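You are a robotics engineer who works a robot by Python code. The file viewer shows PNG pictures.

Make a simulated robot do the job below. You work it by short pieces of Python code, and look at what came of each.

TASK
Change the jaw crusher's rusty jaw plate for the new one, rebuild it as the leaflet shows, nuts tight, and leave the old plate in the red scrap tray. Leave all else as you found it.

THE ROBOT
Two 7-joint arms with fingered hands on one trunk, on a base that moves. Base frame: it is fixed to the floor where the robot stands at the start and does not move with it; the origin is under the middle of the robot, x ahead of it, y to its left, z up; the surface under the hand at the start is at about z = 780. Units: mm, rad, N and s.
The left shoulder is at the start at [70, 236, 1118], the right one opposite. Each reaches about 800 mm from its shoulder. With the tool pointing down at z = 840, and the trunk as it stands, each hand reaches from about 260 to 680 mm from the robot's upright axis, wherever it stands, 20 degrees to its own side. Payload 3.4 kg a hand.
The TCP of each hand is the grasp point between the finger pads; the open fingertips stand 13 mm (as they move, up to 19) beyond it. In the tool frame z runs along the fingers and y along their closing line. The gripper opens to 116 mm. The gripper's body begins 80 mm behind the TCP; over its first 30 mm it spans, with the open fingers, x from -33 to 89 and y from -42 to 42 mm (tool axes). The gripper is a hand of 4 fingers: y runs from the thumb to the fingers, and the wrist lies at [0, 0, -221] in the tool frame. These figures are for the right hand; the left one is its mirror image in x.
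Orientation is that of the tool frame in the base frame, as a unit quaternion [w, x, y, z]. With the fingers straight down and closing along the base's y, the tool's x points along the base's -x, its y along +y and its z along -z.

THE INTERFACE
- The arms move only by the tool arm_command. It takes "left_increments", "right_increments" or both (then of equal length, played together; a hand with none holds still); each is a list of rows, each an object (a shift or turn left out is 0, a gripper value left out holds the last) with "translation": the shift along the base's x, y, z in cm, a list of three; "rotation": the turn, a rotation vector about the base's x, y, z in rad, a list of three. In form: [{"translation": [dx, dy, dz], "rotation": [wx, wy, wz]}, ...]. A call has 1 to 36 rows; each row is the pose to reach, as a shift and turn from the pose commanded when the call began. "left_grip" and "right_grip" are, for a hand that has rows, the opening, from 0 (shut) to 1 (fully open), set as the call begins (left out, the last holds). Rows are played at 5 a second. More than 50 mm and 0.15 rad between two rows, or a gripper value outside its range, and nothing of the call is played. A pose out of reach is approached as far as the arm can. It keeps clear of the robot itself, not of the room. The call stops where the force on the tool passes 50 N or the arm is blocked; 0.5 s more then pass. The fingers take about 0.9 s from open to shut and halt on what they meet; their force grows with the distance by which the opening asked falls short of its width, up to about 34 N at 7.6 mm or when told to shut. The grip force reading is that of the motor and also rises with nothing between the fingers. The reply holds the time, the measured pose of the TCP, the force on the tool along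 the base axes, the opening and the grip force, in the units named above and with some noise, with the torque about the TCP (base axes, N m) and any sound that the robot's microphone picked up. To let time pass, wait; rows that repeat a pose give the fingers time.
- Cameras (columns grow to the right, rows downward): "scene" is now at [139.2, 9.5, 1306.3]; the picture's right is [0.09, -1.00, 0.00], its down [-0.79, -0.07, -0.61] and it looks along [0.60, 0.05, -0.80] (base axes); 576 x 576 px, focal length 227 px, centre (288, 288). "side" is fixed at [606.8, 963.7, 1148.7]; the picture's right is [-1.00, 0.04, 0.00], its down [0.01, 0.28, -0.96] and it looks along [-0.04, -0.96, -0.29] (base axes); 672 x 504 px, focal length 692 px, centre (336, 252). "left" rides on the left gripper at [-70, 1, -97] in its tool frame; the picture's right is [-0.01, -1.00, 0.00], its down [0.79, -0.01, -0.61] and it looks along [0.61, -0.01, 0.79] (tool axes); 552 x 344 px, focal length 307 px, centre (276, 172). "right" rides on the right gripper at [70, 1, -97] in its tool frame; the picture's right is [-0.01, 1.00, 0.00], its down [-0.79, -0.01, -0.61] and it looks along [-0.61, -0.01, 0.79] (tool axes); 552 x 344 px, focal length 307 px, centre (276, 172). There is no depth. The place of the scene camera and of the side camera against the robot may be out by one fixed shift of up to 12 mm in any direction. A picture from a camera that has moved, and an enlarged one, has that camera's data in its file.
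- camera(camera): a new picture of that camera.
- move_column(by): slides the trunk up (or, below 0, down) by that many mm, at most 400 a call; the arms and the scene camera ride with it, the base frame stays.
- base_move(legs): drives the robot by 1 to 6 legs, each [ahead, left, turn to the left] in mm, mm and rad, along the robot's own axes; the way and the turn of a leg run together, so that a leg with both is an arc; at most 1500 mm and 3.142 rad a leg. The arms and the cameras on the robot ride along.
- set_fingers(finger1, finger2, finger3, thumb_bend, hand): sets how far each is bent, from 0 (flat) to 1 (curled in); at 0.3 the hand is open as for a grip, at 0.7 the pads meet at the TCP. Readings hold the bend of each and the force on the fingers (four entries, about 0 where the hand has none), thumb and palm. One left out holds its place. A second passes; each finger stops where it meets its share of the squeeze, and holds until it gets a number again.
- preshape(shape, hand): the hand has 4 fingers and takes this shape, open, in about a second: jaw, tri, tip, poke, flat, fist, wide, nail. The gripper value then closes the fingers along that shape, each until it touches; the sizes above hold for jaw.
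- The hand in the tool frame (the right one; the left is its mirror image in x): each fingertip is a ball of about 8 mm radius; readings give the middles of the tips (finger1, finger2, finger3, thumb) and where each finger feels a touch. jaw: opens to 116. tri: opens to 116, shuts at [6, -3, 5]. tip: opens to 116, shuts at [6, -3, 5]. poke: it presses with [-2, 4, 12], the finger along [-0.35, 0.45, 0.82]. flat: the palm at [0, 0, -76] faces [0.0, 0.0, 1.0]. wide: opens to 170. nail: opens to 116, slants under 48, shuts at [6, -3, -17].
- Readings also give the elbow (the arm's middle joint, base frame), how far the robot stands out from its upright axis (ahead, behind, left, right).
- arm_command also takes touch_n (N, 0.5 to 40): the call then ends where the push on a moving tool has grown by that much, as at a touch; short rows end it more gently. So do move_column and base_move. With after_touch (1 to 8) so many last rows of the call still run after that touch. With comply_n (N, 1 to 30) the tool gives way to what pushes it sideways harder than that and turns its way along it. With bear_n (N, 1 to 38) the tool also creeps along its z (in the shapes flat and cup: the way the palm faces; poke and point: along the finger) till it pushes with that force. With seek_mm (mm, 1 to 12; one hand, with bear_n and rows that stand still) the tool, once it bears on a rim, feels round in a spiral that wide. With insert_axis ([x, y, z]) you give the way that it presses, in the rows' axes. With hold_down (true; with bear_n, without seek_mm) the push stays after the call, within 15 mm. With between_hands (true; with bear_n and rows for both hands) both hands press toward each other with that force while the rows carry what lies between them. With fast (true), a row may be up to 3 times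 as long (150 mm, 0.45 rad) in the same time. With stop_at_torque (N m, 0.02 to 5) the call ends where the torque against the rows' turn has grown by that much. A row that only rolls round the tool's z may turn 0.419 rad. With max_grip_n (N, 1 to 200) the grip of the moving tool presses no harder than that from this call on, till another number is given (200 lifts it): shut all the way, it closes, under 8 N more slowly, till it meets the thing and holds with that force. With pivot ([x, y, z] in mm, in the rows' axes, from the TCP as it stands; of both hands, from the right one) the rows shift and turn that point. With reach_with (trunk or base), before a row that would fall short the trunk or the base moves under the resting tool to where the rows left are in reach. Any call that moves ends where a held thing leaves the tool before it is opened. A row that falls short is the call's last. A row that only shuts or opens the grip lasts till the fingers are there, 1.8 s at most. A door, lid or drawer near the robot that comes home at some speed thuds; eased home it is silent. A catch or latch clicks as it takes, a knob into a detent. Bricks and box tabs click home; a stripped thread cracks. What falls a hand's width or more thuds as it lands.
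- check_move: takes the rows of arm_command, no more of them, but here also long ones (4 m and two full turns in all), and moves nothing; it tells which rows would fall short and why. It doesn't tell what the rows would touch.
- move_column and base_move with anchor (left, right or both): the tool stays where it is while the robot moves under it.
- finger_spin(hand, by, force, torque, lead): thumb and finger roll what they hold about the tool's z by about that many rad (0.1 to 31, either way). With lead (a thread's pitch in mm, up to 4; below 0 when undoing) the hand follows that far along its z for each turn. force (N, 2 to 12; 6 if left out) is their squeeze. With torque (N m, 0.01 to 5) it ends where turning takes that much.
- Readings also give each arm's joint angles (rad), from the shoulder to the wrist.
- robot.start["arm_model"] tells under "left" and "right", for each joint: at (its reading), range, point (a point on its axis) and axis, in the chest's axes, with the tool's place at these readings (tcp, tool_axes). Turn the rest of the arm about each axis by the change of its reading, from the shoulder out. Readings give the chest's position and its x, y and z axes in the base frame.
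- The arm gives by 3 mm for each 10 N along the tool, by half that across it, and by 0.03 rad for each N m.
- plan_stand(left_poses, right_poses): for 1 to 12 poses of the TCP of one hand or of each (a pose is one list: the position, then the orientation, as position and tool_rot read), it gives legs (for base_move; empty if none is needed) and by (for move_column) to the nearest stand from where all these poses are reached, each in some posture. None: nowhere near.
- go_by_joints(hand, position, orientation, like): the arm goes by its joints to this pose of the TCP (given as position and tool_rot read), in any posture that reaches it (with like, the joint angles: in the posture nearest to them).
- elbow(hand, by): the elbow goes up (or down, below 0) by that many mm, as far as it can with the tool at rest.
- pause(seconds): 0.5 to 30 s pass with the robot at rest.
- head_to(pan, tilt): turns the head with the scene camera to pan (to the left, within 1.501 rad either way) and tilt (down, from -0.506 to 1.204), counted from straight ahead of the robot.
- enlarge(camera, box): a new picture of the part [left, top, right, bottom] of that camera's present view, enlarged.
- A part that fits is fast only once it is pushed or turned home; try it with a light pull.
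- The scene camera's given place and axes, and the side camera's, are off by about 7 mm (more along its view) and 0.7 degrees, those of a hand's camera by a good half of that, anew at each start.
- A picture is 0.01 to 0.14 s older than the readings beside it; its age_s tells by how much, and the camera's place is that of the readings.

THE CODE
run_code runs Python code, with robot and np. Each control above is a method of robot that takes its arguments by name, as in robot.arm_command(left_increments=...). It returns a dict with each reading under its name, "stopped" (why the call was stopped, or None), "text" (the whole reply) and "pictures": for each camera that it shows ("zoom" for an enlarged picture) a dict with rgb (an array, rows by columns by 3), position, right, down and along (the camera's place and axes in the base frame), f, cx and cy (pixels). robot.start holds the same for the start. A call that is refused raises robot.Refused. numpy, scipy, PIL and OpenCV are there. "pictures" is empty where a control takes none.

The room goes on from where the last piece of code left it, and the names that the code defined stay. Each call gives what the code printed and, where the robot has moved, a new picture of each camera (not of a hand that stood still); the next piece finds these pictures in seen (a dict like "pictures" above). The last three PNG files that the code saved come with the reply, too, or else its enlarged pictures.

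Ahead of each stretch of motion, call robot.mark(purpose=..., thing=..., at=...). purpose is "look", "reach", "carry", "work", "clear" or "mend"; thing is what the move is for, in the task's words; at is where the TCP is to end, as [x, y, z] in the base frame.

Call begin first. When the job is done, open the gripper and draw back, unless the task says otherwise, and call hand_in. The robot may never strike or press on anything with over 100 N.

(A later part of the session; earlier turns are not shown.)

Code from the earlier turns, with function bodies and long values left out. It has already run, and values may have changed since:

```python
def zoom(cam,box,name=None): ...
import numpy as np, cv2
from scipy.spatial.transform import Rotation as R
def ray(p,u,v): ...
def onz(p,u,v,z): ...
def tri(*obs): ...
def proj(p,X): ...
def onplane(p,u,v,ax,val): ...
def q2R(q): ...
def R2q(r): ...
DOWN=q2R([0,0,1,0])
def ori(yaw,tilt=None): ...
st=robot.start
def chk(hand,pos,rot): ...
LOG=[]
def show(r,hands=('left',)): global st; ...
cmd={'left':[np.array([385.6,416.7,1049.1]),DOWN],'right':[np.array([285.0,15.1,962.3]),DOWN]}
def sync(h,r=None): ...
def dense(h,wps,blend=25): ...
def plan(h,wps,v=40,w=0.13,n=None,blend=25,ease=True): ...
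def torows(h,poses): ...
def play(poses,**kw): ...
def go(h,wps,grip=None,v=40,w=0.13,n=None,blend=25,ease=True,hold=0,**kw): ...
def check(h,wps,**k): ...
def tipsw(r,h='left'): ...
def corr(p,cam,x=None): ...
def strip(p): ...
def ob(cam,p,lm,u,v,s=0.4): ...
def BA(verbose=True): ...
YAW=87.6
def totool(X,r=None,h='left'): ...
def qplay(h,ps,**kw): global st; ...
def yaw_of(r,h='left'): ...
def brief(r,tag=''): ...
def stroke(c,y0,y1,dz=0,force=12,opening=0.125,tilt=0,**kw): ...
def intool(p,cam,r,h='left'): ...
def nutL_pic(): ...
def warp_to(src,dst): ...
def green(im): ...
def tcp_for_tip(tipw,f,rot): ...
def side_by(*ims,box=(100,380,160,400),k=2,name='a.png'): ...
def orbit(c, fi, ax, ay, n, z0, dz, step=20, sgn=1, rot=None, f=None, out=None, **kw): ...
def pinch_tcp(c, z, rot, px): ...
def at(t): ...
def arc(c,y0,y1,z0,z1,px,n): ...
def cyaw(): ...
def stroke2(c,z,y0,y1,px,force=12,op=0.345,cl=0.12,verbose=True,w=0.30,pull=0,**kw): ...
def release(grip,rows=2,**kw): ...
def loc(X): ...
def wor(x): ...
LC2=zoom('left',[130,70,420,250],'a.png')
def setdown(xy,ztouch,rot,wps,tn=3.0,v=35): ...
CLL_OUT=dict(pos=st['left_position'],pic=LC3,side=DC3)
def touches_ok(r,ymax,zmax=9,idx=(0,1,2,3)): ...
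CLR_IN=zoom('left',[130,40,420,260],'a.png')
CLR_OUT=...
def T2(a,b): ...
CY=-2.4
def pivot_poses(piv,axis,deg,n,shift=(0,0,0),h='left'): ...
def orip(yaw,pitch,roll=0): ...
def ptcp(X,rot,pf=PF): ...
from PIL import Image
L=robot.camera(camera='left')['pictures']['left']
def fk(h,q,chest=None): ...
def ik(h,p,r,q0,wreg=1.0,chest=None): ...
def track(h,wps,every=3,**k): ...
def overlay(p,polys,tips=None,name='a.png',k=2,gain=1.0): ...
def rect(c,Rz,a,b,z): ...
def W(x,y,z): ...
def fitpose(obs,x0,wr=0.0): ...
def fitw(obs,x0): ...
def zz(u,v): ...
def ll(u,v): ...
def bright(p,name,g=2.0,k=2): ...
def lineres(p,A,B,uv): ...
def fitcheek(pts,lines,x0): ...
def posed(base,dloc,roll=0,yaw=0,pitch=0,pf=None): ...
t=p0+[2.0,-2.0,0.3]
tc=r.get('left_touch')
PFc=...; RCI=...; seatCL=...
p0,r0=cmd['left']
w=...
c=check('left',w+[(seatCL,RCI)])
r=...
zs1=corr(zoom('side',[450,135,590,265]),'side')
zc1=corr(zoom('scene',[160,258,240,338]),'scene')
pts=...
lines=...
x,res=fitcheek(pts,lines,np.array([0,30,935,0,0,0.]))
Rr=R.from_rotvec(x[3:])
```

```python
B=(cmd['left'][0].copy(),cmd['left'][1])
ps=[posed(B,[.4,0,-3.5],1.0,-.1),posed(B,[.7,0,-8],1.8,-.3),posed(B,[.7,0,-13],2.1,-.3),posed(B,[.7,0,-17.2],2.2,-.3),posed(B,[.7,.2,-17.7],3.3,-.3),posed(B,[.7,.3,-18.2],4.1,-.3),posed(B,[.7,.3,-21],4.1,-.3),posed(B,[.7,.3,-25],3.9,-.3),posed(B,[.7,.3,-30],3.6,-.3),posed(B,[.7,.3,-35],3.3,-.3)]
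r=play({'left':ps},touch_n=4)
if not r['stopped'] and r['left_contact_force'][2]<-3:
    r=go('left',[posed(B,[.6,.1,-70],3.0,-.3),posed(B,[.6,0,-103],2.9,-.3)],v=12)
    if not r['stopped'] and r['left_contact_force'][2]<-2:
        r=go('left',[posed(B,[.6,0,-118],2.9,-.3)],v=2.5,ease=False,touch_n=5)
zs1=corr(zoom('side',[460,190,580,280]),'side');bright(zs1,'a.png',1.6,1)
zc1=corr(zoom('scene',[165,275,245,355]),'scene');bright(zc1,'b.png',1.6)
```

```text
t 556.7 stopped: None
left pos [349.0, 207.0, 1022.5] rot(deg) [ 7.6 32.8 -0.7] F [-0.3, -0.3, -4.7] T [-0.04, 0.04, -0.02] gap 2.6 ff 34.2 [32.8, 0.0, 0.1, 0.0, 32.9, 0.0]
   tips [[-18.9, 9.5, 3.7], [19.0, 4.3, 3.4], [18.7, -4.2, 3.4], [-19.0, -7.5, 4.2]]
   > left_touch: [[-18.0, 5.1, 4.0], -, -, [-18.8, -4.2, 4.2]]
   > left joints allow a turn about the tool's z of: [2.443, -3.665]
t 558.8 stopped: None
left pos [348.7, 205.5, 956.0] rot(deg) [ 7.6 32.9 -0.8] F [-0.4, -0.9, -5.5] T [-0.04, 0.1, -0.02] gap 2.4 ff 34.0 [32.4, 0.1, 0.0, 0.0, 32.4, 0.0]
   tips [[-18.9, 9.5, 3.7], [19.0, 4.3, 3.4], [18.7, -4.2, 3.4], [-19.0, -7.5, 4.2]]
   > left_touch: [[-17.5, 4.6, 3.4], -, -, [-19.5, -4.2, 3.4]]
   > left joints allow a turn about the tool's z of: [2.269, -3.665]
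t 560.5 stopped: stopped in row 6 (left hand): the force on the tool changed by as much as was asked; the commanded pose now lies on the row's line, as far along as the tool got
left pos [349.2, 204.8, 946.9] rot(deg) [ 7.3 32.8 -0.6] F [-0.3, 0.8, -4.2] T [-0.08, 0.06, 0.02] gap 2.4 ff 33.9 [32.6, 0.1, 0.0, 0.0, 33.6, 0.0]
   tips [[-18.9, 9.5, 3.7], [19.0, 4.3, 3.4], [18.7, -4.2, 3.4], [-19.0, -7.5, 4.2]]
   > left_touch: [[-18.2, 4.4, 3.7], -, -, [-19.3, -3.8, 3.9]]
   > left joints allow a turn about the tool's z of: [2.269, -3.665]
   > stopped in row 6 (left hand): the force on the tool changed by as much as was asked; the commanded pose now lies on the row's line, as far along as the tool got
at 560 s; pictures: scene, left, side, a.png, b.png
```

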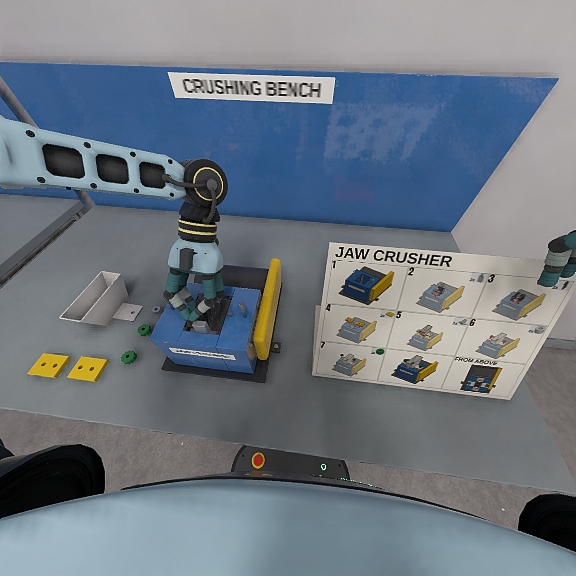

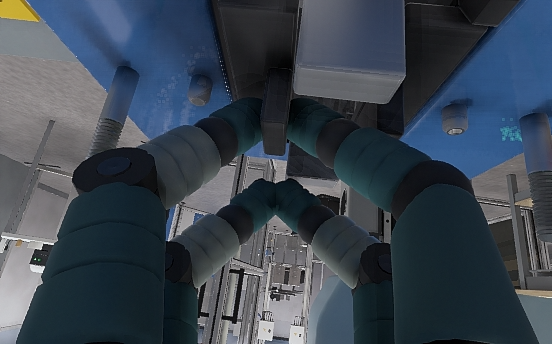

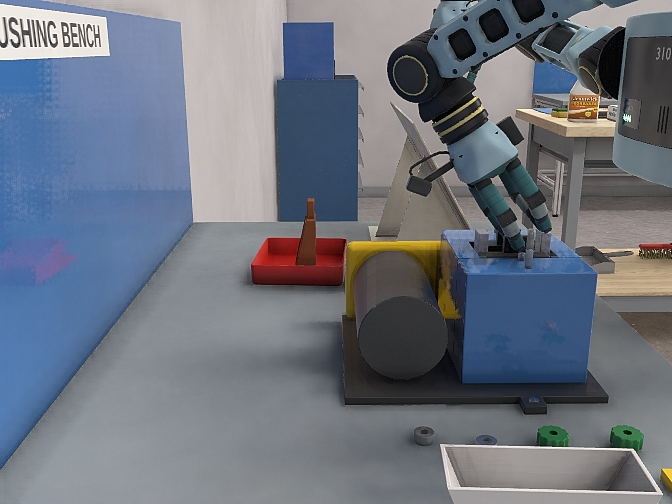

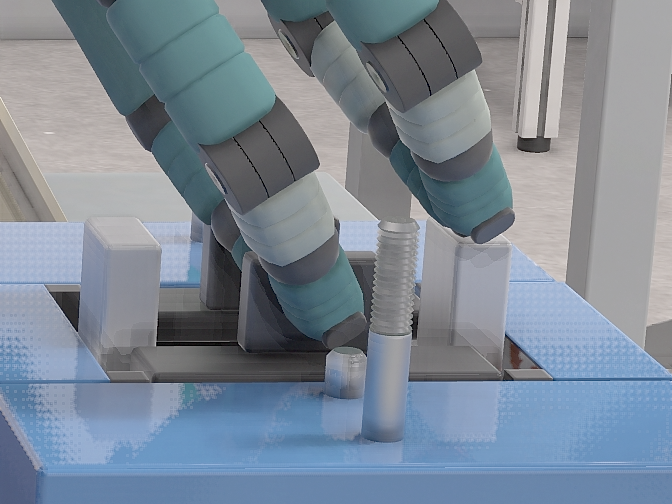

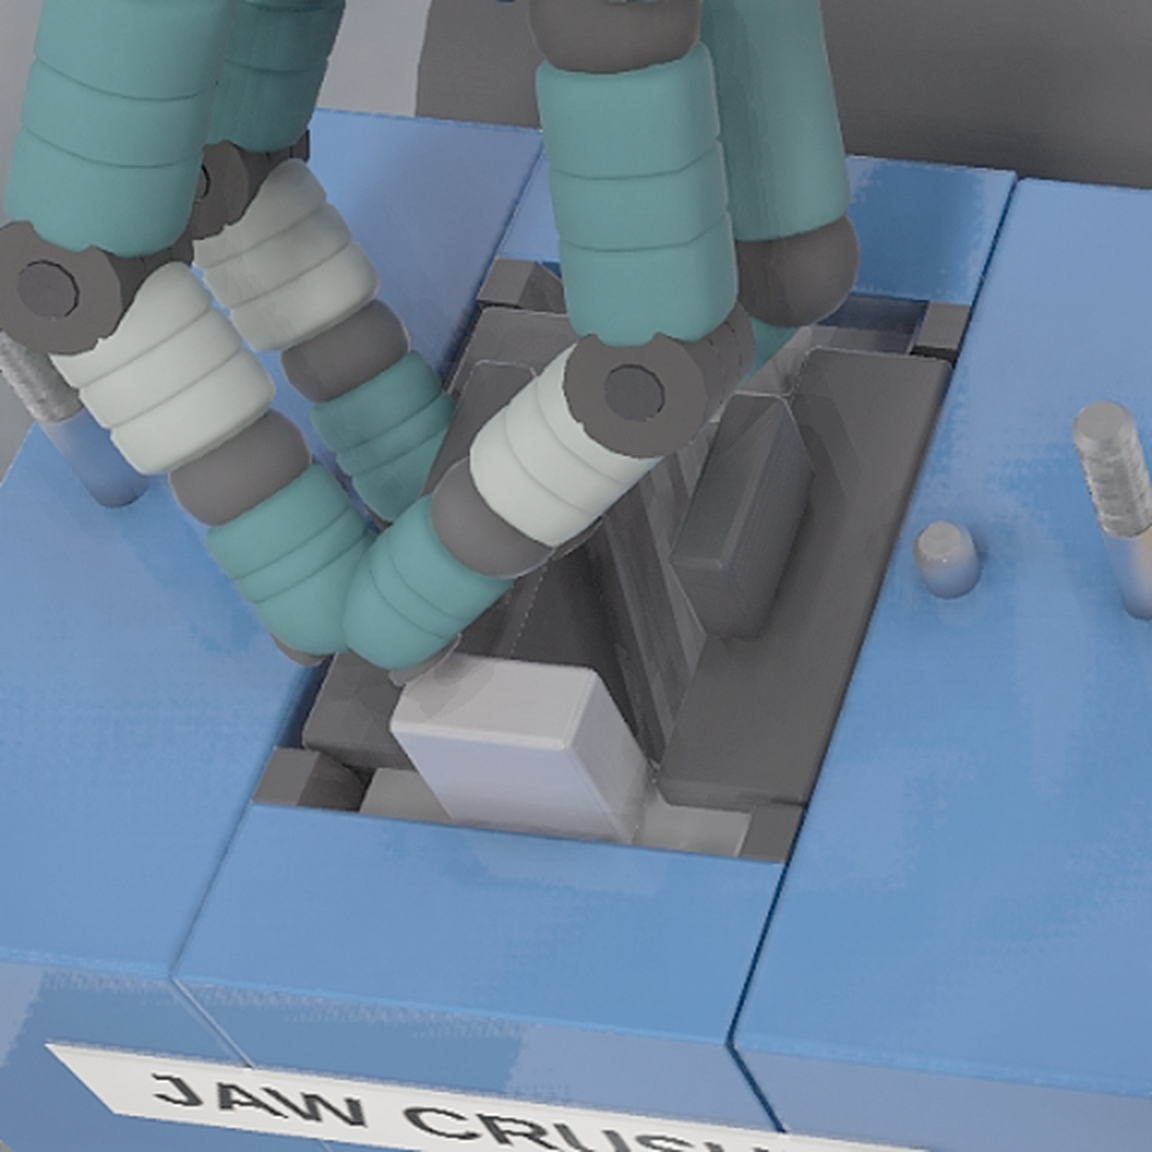

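```python
robot.mark(purpose='clear',thing='left cheek plate',at=[350,205,1000])
r=release(0.13,rows=2)
zs1=corr(zoom('side',[460,190,580,280]),'side');bright(zs1,'a.png',1.6,1)
for l in LOG:
    if 345<l['time']<388: print(l['time'],l['left_position'],np.degrees((q2R(l['left_tool_rot'])*DOWN.inv()).as_euler('ZYX')),l['left_contact_force'],l['left_finger_gap'],l.get('left_touch'))
def rgb(p): return p['rgb'] if isinstance(p,dict) else p
a=np.vstack([np.hstack([rgb(LC2),rgb(CLL_OUT)]),np.hstack([rgb(CLR_IN),rgb(CLR_OUT)])]);Image.fromarray(a).save('b.png')
ZCL=corr(zoom('scene',[15,330,125,400],'c.png'),'scene')
```

```text
release t 562.1 [349.2 208.  948.3] yaw -2.3 F [-0.3, 11.3, 6.2] T [-0.14, -0.12, 0.22] gap 17.6 [0.1, 0.1, 0.5, 0.1, 11.8, 0.1]   
release t 562.7 [349.7 208.1 948.8] yaw -2.3 F [0.4, 10.5, 7.3] T [-0.14, -0.06, 0.23] gap 16.0 [0.1, 0.0, 2.6, 0.0, 11.8, 0.0]   
347.8 [429.8, 539.8, 845.7] [-2.3  0.2 -0. ] [0.3, 0.5, -2.1] 51.8 [[-19.0, 28.7, 5.7], [18.4, 28.7, 5.5], [18.8, -28.8, 5.1], [-17.7, -29.9, 3.6]]
350.0 [429.6, 540.2, 832.8] [-2.2 -0.1  0.1] [0.3, 0.7, -2.2] 51.9 [[-19.1, 29.1, 4.6], [18.8, 29.3, 4.2], [19.3, -29.2, 5.4], [-18.0, -28.6, 4.2]]
351.0 [428.4, 540.6, 831.8] [-2.2 -0.1  0.1] [-0.1, 0.4, 0.2] 68.9 None
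354.9 [363.4, 245.9, 943.0] [87.4 -0.2  0. ] [0.2, -0.1, 0.1] 68.9 None
356.6 [362.7, 254.2, 932.8] [87.4  0.2  0.1] [-0.5, -0.4, 1.7] 57.3 [[-21.2, 40.3, 12.4], None, None, None]
357.8 [363.3, 253.0, 934.5] [87.9  0.2 -0.2] [1.2, -2.2, -1.0] 45.0 [[-19.6, 25.6, 6.3], [18.6, 23.8, 4.0], [19.4, -24.8, 3.5], [-17.4, -24.8, 3.6]]
357.8 [363.3, 253.0, 934.5] [87.9  0.2 -0.2] [1.2, -2.2, -1.0] 45.0 [[-19.6, 25.6, 6.3], [18.6, 23.8, 4.0], [19.4, -24.8, 3.5], [-17.4, -24.8, 3.6]]
360.7 [362.8, 254.4, 984.6] [87.9  0.1 -0.1] [-0.5, -0.1, -3.5] 44.8 [[-18.7, 23.9, 4.2], [19.1, 23.9, 3.2], [19.5, -24.5, 3.2], [-18.7, -24.1, 4.4]]
363.8 [270.8, 486.3, 802.3] [87.7  0.1 -0.1] [0.5, 0.4, -1.9] 44.0 [[-20.2, 23.7, 4.0], [18.7, 24.0, 4.0], [18.8, -24.5, 4.4], [-18.0, -24.1, 4.2]]
365.7 [268.5, 486.1, 792.5] [87.7  0.1 -0.1] [-0.5, -0.3, -1.7] 44.0 [[-18.7, 23.8, 4.4], [19.3, 24.7, 4.1], [19.3, -24.9, 3.8], [-17.7, -25.6, 4.2]]
367.0 [270.1, 486.1, 792.7] [87.7  0.1 -0.2] [-0.4, 0.2, 0.7] 60.5 None
371.6 [359.1, 128.2, 944.0] [87.7  0.1 -0.1] [-1.0, -0.9, -0.1] 60.0 None
373.6 [360.8, 129.2, 933.3] [87.7  0.   0. ] [0.0, 0.1, 3.2] 60.6 [[-18.9, 42.7, 13.1], [18.5, 42.3, 12.6], None, None]
374.8 [359.7, 129.4, 932.2] [87.7  0.   0. ] [-0.7, 0.3, 2.3] 43.0 [[-19.2, 26.8, 6.7], [19.2, 24.7, 5.0], [19.2, -23.7, 4.9], [-18.3, -23.2, 3.7]]
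374.8 [359.7, 129.4, 932.2] [87.7  0.   0. ] [-0.7, 0.3, 2.3] 43.0 [[-19.2, 26.8, 6.7], [19.2, 24.7, 5.0], [19.2, -23.7, 4.9], [-18.3, -23.2, 3.7]]
377.4 [360.5, 128.2, 985.4] [87.7  0.1 -0.1] [-0.4, -0.3, -2.1] 43.0 [[-19.0, 24.1, 4.8], [19.3, 24.1, 3.6], [18.9, -23.4, 4.4], [-18.6, -22.8, 3.9]]
382.2 [269.3, 571.9, 804.1] [87.7  0.2 -0.2] [-0.9, 0.2, -2.1] 42.9 [[-19.5, 25.2, 3.7], [19.0, 24.7, 4.4], [19.0, -24.6, 3.8], [-17.7, -23.7, 3.9]]
384.0 [268.2, 570.8, 794.1] [87.7  0.1 -0.1] [0.8, -0.2, 0.1] 42.9 [[-18.8, 25.2, 5.2], [19.1, 23.9, 3.0], [19.2, -23.7, 4.3], [-17.4, -22.8, 4.2]]
385.3 [269.1, 568.8, 792.5] [87.7  0.2 -0.2] [-0.2, -0.3, -0.2] 57.9 None
386.2 [270.9, 570.4, 824.8] [87.7  0.1 -0.2] [-0.3, 0.5, -1.0] 58.1 None
Traceback (most recent call last):
  File "code153", line 8, in <module>
    a=np.vstack([np.hstack([rgb(LC2),rgb(CLL_OUT)]),np.hstack([rgb(CLR_IN),rgb(CLR_OUT)])]);Image.fromarray(a).save('b.png')
                                     ~~~^^^^^^^^^
  File "code153", line 7, in rgb
    def rgb(p): return p['rgb'] if isinstance(p,dict) else p
                       ~^^^^^^^
KeyError: 'rgb'
at 563 s; pictures: scene, left, side, a.png
```

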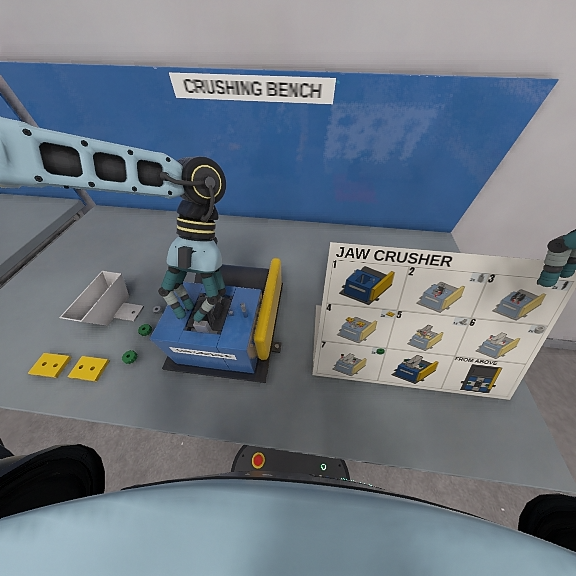

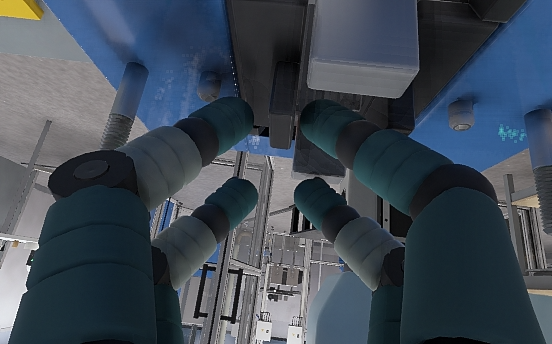

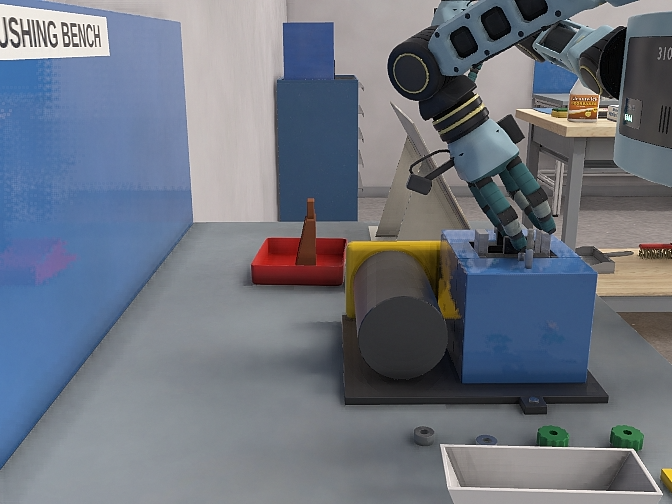

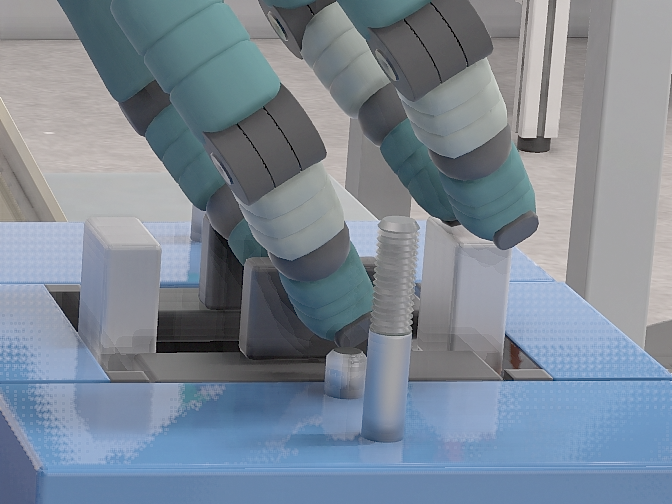

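```python
def rgb(p):
    if isinstance(p,dict): return p['rgb'] if 'rgb' in p else p['left']['rgb']
    return p
a=np.vstack([np.hstack([rgb(LC2),rgb(CLL_OUT)]),np.hstack([rgb(CLR_IN),rgb(CLR_OUT)])]);Image.fromarray(a).save('b.png')
ZCL=corr(zoom('scene',[15,330,125,400],'c.png'),'scene')
```

```text
Traceback (most recent call last):
  File "code154", line 5, in <module>
    a=np.vstack([np.hstack([rgb(LC2),rgb(CLL_OUT)]),np.hstack([rgb(CLR_IN),rgb(CLR_OUT)])]);Image.fromarray(a).save('b.png')
                                     ~~~^^^^^^^^^
  File "code154", line 3, in rgb
    if isinstance(p,dict): return p['rgb'] if 'rgb' in p else p['left']['rgb']
                                                              ~^^^^^^^^
KeyError: 'left'
at 563 s; pictures: none, as the robot has not moved
```

```python
ims=[]
for n in('LC2','CLL_OUT','CLR_IN','CLR_OUT','HOPGRIP','HOPUP'):
    p=globals()[n];print(n,type(p),list(p.keys()) if isinstance(p,dict) else getattr(p,'shape',None))
    if isinstance(p,dict):
        if 'rgb' in p: ims.append(p['rgb'])
        elif 'left' in p: ims.append(p['left']['rgb'])
    else: ims.append(p)
ims=[i for i in ims if i.shape==(344,552,3)]
if len(ims)%2: ims.append(ims[-1]*0)
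Image.fromarray(np.vstack([np.hstack(ims[i:i+2]) for i in range(0,len(ims),2)])).save('b.png')
ZCL=corr(zoom('scene',[15,330,125,400],'c.png'),'scene')
```

```text
LC2 <class 'dict'> ['position', 'right', 'down', 'along', 'f', 'cx', 'cy', 'age_s', 'rgb']
CLL_OUT <class 'dict'> ['pos', 'pic', 'side']
CLR_IN <class 'dict'> ['position', 'right', 'down', 'along', 'f', 'cx', 'cy', 'age_s', 'rgb']
CLR_OUT <class 'dict'> ['pos', 'pic', 'side']
HOPGRIP <class 'dict'> ['position', 'right', 'down', 'along', 'f', 'cx', 'cy', 'age_s', 'rgb']
HOPUP <class 'dict'> ['position', 'right', 'down', 'along', 'f', 'cx', 'cy', 'age_s', 'rgb']
at 563 s; pictures: b.png, c.png
```

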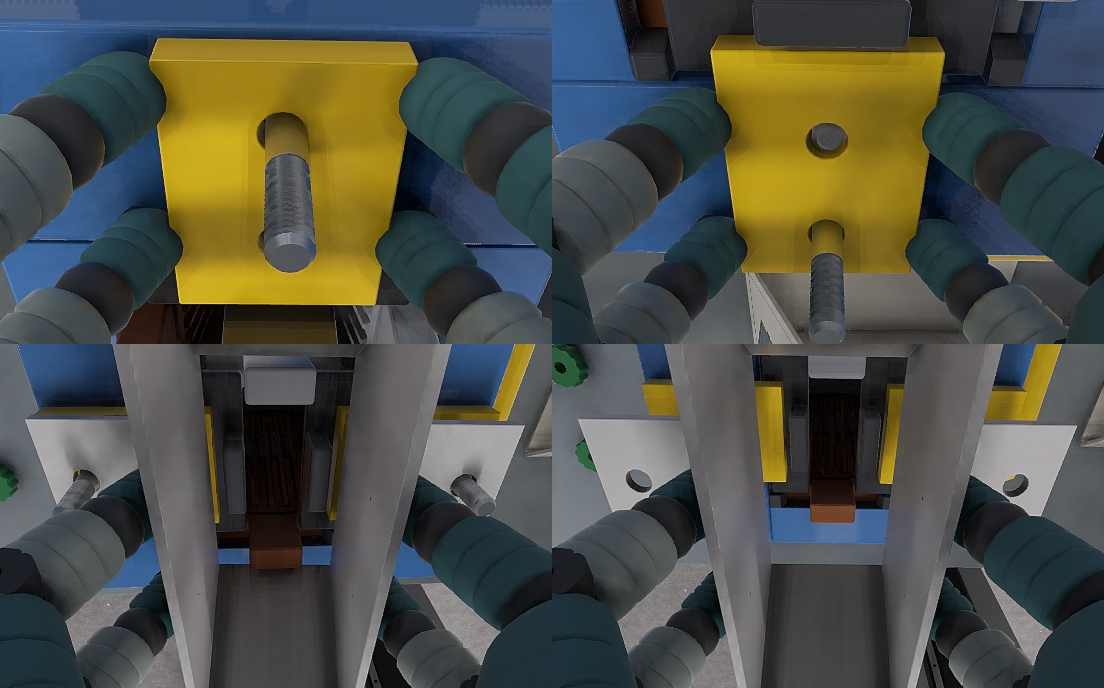

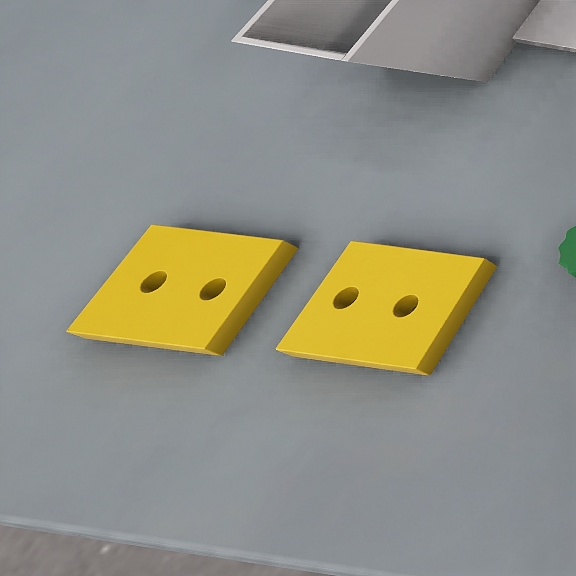

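```python
# tool-frame model of the left hand camera
def mount(p,r):
    Rt=q2R(r['left_tool_rot']).inv();M=np.array([p['right'],p['down'],p['along']],float).T
    U,_,Vt=np.linalg.svd(M);return Rt.apply(np.array(p['position'])-r['left_position']),Rt*R.from_matrix(U@Vt)
ms=[mount(robot.start['pictures']['left'],robot.start),mount(robot.camera(camera='left')['pictures']['left'],st),mount(L,[l for l in LOG if l['time']==467.1][0])]
print([m[0] for m in ms],[np.degrees((m[1]*ms[0][1].inv()).magnitude()) for m in ms])
MR=R.concatenate([m[1] for m in ms]).mean().as_matrix()
def tcam(p):
    q=dict(p);q['position']=np.array([-70,1,-97.]);q['right'],q['down'],q['along']=MR.T;return corr(q,'left')
for n,uv in dict(Lstud=(405,306),Lpin=(346,297),Rpin=(153,282),Rstud=(213,289)).items(): print(n,onz(ZCL,*uv,791))
RV=ori(YAW);p0,r0=cmd['left']
gK=np.array([269.3,486.,793.5])
w=[(p0+[2,3,14],r0,6),(p0+[3,8,55],r0,25),(np.array([315,370,985.]),R.from_rotvec([0,0,np.radians(48)])*orip(0,12,2),60),(gK+[0,-8,90],ori(83),35),(gK+[0,0,24],RV)]
c=check('left',w+[(gK,RV)]);print(c)
if 'every row' in c:
    ps=plan('left',w,v=38);n=3
    r=play({'left':ps[:n+1]}) if False else None
    r=go('left',w[:2],v=22)
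    robot.mark(purpose='reach',thing='left clamp',at=[float(x) for x in gK])
    r=go('left',w[2:],v=40,grip=0.5)
    zoom('scene',[175,275,255,355],'c.png')
```

```text
[array([-70.8,   1.8, -98.8]), array([-70.3,   1.2, -97.5]), array([-69.1,  -0.6, -97.8])] [np.float64(0.0), np.float64(0.19558188735795135), np.float64(0.3779939496413153)]
Lstud [268.6 470.1 791. ]
Lpin [270.2 497.9 791. ]
Rpin [269.7 586.2 791. ]
Rstud [268.9 557.9 791. ]
every row is in reach
left fingertips at the last pose, as now bent (base frame): [[254.0, 507.0, 788.0], [253.0, 469.0, 788.0], [284.0, 467.0, 788.0], [286.0, 504.0, 789.0]]
t 564.2 stopped: None
left pos [352.1, 214.9, 1003.4] rot(deg) [ 7.4 32.8 -0.7] F [-0.6, -1.0, -0.3] T [0.03, -0.02, -0.04] gap 15.3 ff 0.1 [0.0, 0.0, 0.0, 0.1, 0.0, 0.0]
   tips [[-18.1, 17.2, 4.1], [18.4, 14.6, 4.7], [18.8, -16.0, 4.5], [-18.4, -15.6, 5.1]]
   > left joints allow a turn about the tool's z of: [2.269, -3.84]
t 568.6 stopped: None
left pos [272.2, 487.7, 818.1] rot(deg) [ 0.4  0.  87.2] F [-0.5, -1.2, 0.0] T [0.01, -0.05, 0.01] gap 57.6 ff 0.1 [0.1, 0.1, 0.0, 0.0, 0.1, 0.0]
   tips [[-18.2, 37.3, 4.7], [18.8, 36.7, 5.4], [19.1, -37.2, 4.6], [-18.8, -37.2, 4.9]]
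   > left joints allow a turn about the tool's z of: [2.967, -3.142]
at 569 s; pictures: scene, left, side, c.png
```

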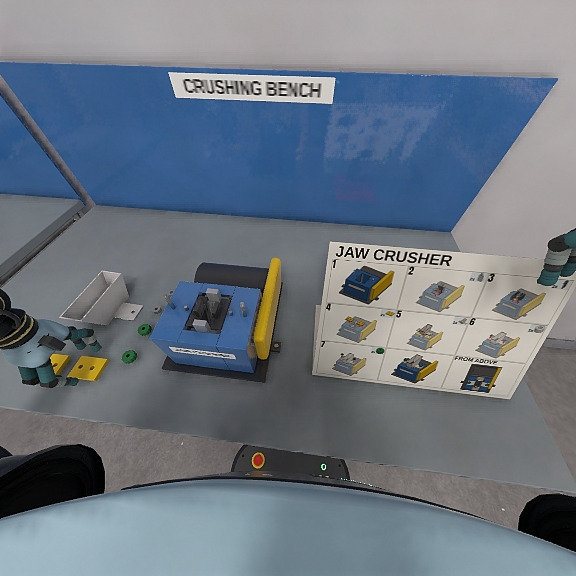

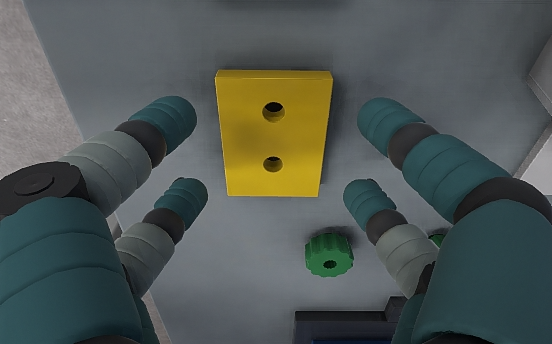

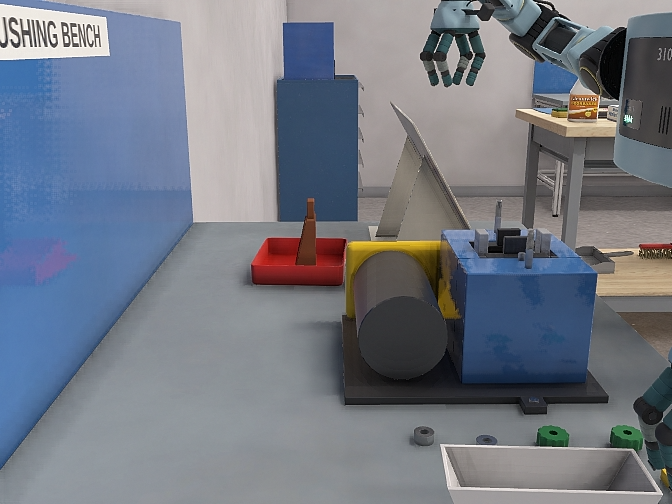

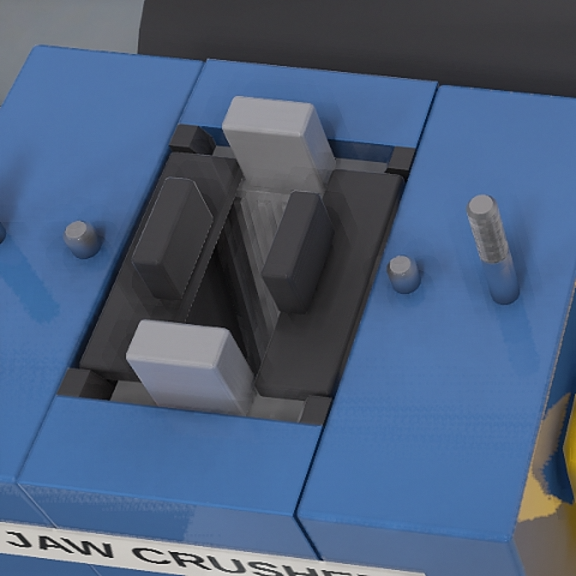

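```python
import cv2
def clamp_tool(pic,ztop):
    p=tcam(pic);a=pic['rgb'].astype(int)
    m=((a[...,0]>110)&(a[...,0]-a[...,2]>70)&(a[...,0]-a[...,1]<70)).astype('uint8')
    return p,m
pic=seen['left'];p=tcam(pic);zt=st['left_position'][2]-791
for n,uv in dict(h1=(273.5,112),h2=(273,164),c1=(215.5,78),c2=(333,79),c3=(227,196),c4=(318,197)).items(): print(n,onz(p,*uv,zt))
for n,uv in dict(h1=(283,132),c1=(150,62),c2=(418,65),c3=(178,303),c4=(375,304)).items(): print('LC2',n,onz(tcam(LC2),*uv,4.0))
for n,uv in dict(pin=(275,141),stud=(275,232),c1=(159,52),c2=(392,52),c3=(192,272),c4=(358,272)).items(): print('CLR',n,onz(tcam(CLR_IN),*uv,3.5))
```

```text
h1 [-11.2   2.2  27.1]
h2 [16.1  2.2 27.1]
c1 [-25.7  25.2  27.1]
c2 [-25.8 -21.2  27.1]
c3 [36.9 25.8 27.1]
c4 [ 37.3 -21.5  27.1]
LC2 h1 [-12.1   0.3   4. ]
LC2 c1 [-26.2  23.9   4. ]
LC2 c2 [-26.1 -23.2   4. ]
LC2 c3 [36.2 24.6  4. ]
LC2 c4 [ 36.2 -22.9   4. ]
CLR pin [-16.    1.9   3.5]
CLR stud [11.1  1.6  3.5]
CLR c1 [-36.1  25.3   3.5]
CLR c2 [-36.7 -21.3   3.5]
CLR c3 [26.  24.6  3.5]
CLR c4 [ 25.7 -21.8   3.5]
at 569 s; pictures: none, as the robot has not moved
```

```python
p0,r0=cmd['left'];t=np.array([p0[0]-2.0,p0[1]-0.5,790.])
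r=go('left',[(np.r_[t[:2],801],r0,3),(t,r0)],v=4.5,ease=False,touch_n=2.5)
p0,r0=cmd['left']
r=qplay('left',[(p0+[0,0,0.6],r0)]*3,left_grip=0.3,max_grip_n=14);brief(r);print(r.get('left_touch'))
K1=zoom('left',[150,60,400,260],'a.png')
```

```text
t 570.7 stopped: stopped in row 7 (left hand): the force on the tool changed by as much as was asked; the commanded pose now lies on the row's line, as far along as the tool got
left pos [268.6, 489.0, 793.4] rot(deg) [ 0.4  0.  87.2] F [0.2, -0.6, -0.8] T [-0.03, 0.02, 0.0] gap 57.6 ff 0.1 [0.0, 0.0, 0.2, 0.0, 0.1, 0.1]
   tips [[-18.2, 37.3, 4.7], [18.8, 36.7, 5.4], [19.1, -37.2, 4.6], [-18.8, -37.2, 4.9]]
   > left joints allow a turn about the tool's z of: [2.967, -3.316]
   > stopped in row 7 (left hand): the force on the tool changed by as much as was asked; the commanded pose now lies on the row's line, as far along as the tool got
 t 571.8 [267.6 489.2 796.4] yaw 87.2 F [0.7, 0.1, -0.5] T [0.03, 0.05, 0.0] gap 45.0 [10.2, 9.5, 10.1, 0.0, 9.6, 0.0]   
[[-18.6, 24.0, 5.1], [18.1, 23.3, 4.4], [18.2, -24.9, 4.3], [-18.6, -24.5, 4.2]]
at 572 s; pictures: scene, left, side, a.png
```

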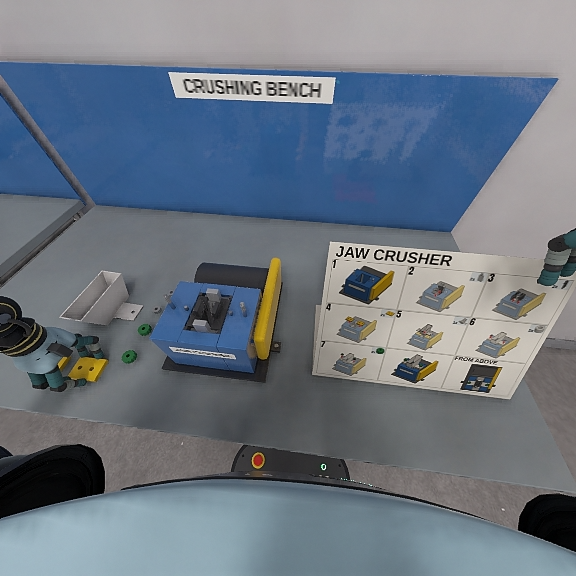

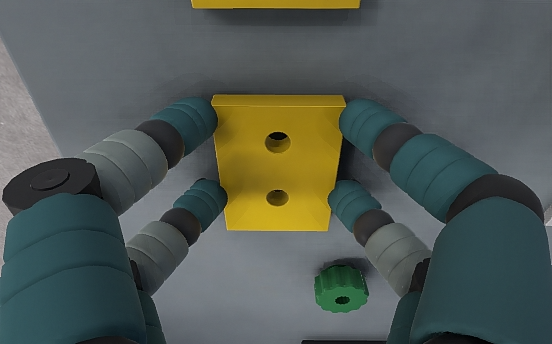

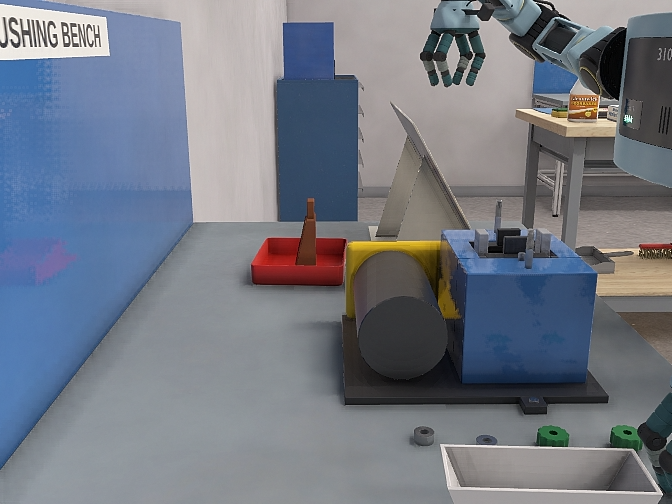

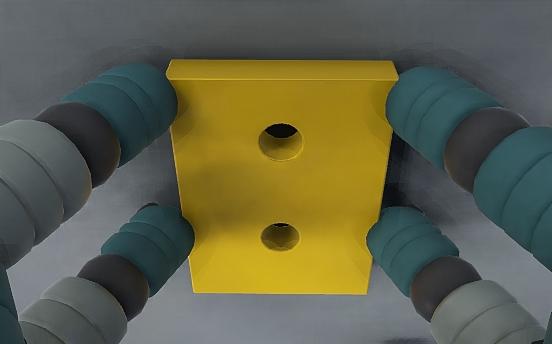

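```python
def clampfit(pic,c,holes):
    p=tcam(pic)
    f=lambda z:(np.linalg.norm(onz(p,*c[0],z)-onz(p,*c[1],z))+np.linalg.norm(onz(p,*c[2],z)-onz(p,*c[3],z)))/2
    z=min(np.arange(-5,15,.1),key=lambda z:abs(f(z)-47));P=[onz(p,*u,z) for u in c]
    d=(P[2]+P[3]-P[0]-P[1])/2
    return z,[onz(p,*h,z) for h in holes],np.degrees(np.arctan2(d[1],d[0])),np.linalg.norm(d)
print(clampfit(LC2,[(150,62),(418,65),(178,303),(375,304)],[(283,132)]))
print(clampfit(CLR_IN,[(159,52),(392,52),(192,272),(358,272)],[(275,141),(275,232)]))
kz,kh,ka,kl=clampfit(K1,[(166,80),(398,81),(193,293),(367,294)],[(280.5,141.5),(280,237)]);print(kz,kh,ka,kl)
STL=W(0,74,962);STR=W(0,-74,962);print(STL,STR, 'ref L',np.array([363,253.9,934])+RV.apply([-12.1,.3,0]),'ref R',np.array([360.3,128.9,933])+RV.apply([11.1,1.6,0]))
tg=np.r_[(np.array([363.7,265.0,0])-RV.apply([kh[0][0],kh[0][1],0]))[:2],933.5];print(tg)
robot.mark(purpose='carry',thing='left clamp',at=[float(x) for x in tg])
p0,r0=cmd['left']
w=[(p0+[0,0,50],RV,25),(np.array([300,400,985.]),RV,60),(tg+[0,6,68],RV,25),(tg+[0,0,48],RV)]
c=check('left',w);print(c)
if 'every row' in c: r=go('left',w,v=36)
K2=zoom('left',[150,40,400,260],'a.png')
zs1=corr(zoom('side',[480,190,600,280],'b.png'),'side');zc1=corr(zoom('scene',[135,265,205,335],'c.png'),'scene')
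```

```text
(np.float64(3.39999999999997), [array([-12.5,   0.3,   3.4])], np.float64(0.48700048098099274), np.float64(61.98887931992246))
(np.float64(4.499999999999966), [array([-15.5,   1.9,   4.5]), array([12. ,  1.6,  4.5])], np.float64(-0.5444147428101158), np.float64(62.93626238160174))
5.899999999999961 [array([-9.5,  0.6,  5.9]), array([18.5,  0.3,  5.9])] -0.6250409647395335 63.291730881622065
[364.1 264.5 962. ] [357.9 116.7 962. ] ref L [363.2 266.  934. ] ref R [358.2 117.9 933. ]
[363.9 255.5 933.5]
every row is in reach
left fingertips at the last pose, as now bent (base frame): [[334.0, 273.0, 978.0], [333.0, 235.0, 978.0], [391.0, 233.0, 979.0], [393.0, 271.0, 979.0]]
t 574.2 stopped: stopped in row 10 (left hand): the held thing left the tool; the commanded pose is now the measured one
left pos [315.2, 361.7, 990.5] rot(deg) [-0.1 -0.5 87.9] F [-0.4, 0.8, 0.0] T [-0.07, -0.04, -0.02] gap 35.7 ff 0.1 [0.0, 0.0, 0.0, 0.0, 0.0, 0.0]
   tips [[-18.7, 25.0, 4.5], [18.8, 24.8, 3.7], [19.2, -25.5, 4.3], [-19.5, -25.5, 4.4]]
   > left joints allow a turn about the tool's z of: [3.491, -2.269]
   > heard: thud
   > stopped in row 10 (left hand): the held thing left the tool; the commanded pose is now the measured one
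at 575 s; pictures: scene, left, side, a.png, b.png, c.png
```

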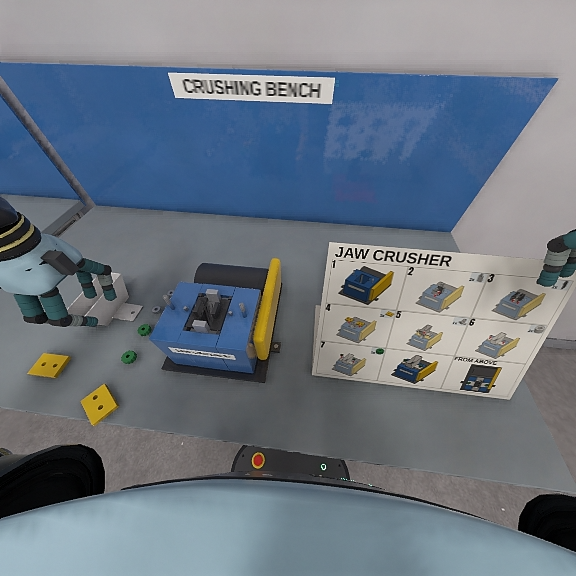

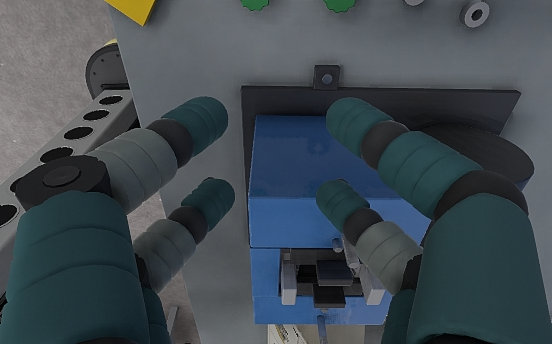

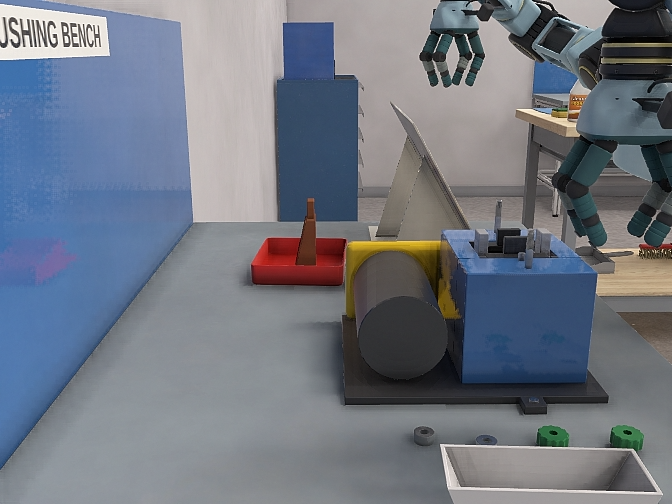

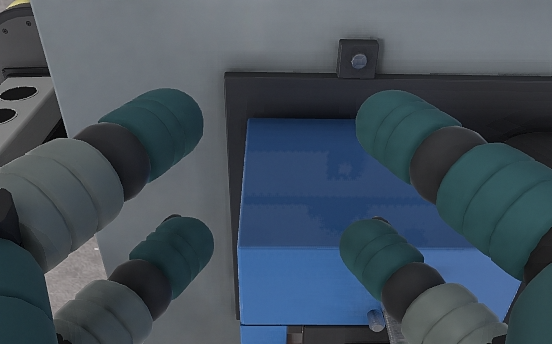

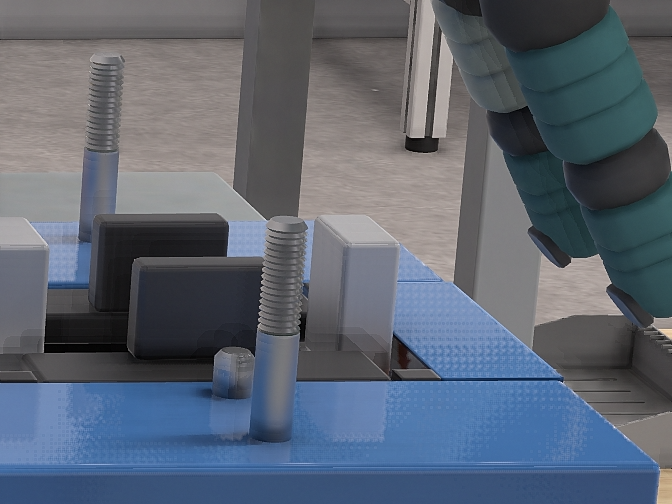

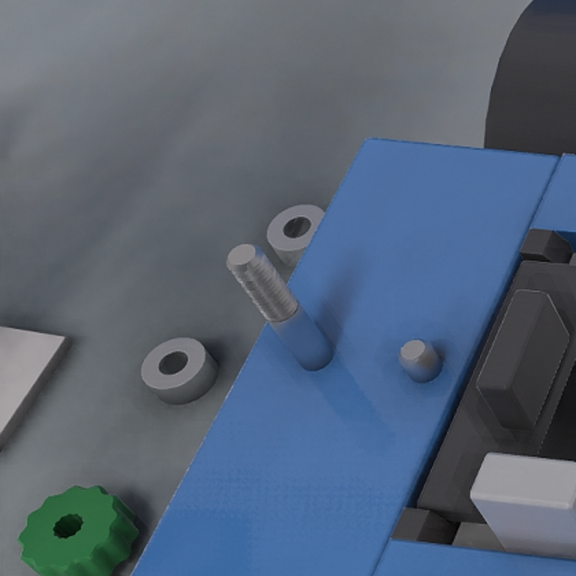

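```python
ZF=corr(zoom('scene',[70,375,130,435]),'scene');Image.fromarray(ZF['rgb']).resize((1152,1152),Image.LANCZOS).save('a.png')
ZG=corr(zoom('scene',[18,336,78,396]),'scene');Image.fromarray(ZG['rgb']).resize((1152,1152),Image.LANCZOS).save('b.png')
zoom('scene',[10,260,190,440],'c.png');
```

```text
at 575 s; pictures: a.png, b.png, c.png
```

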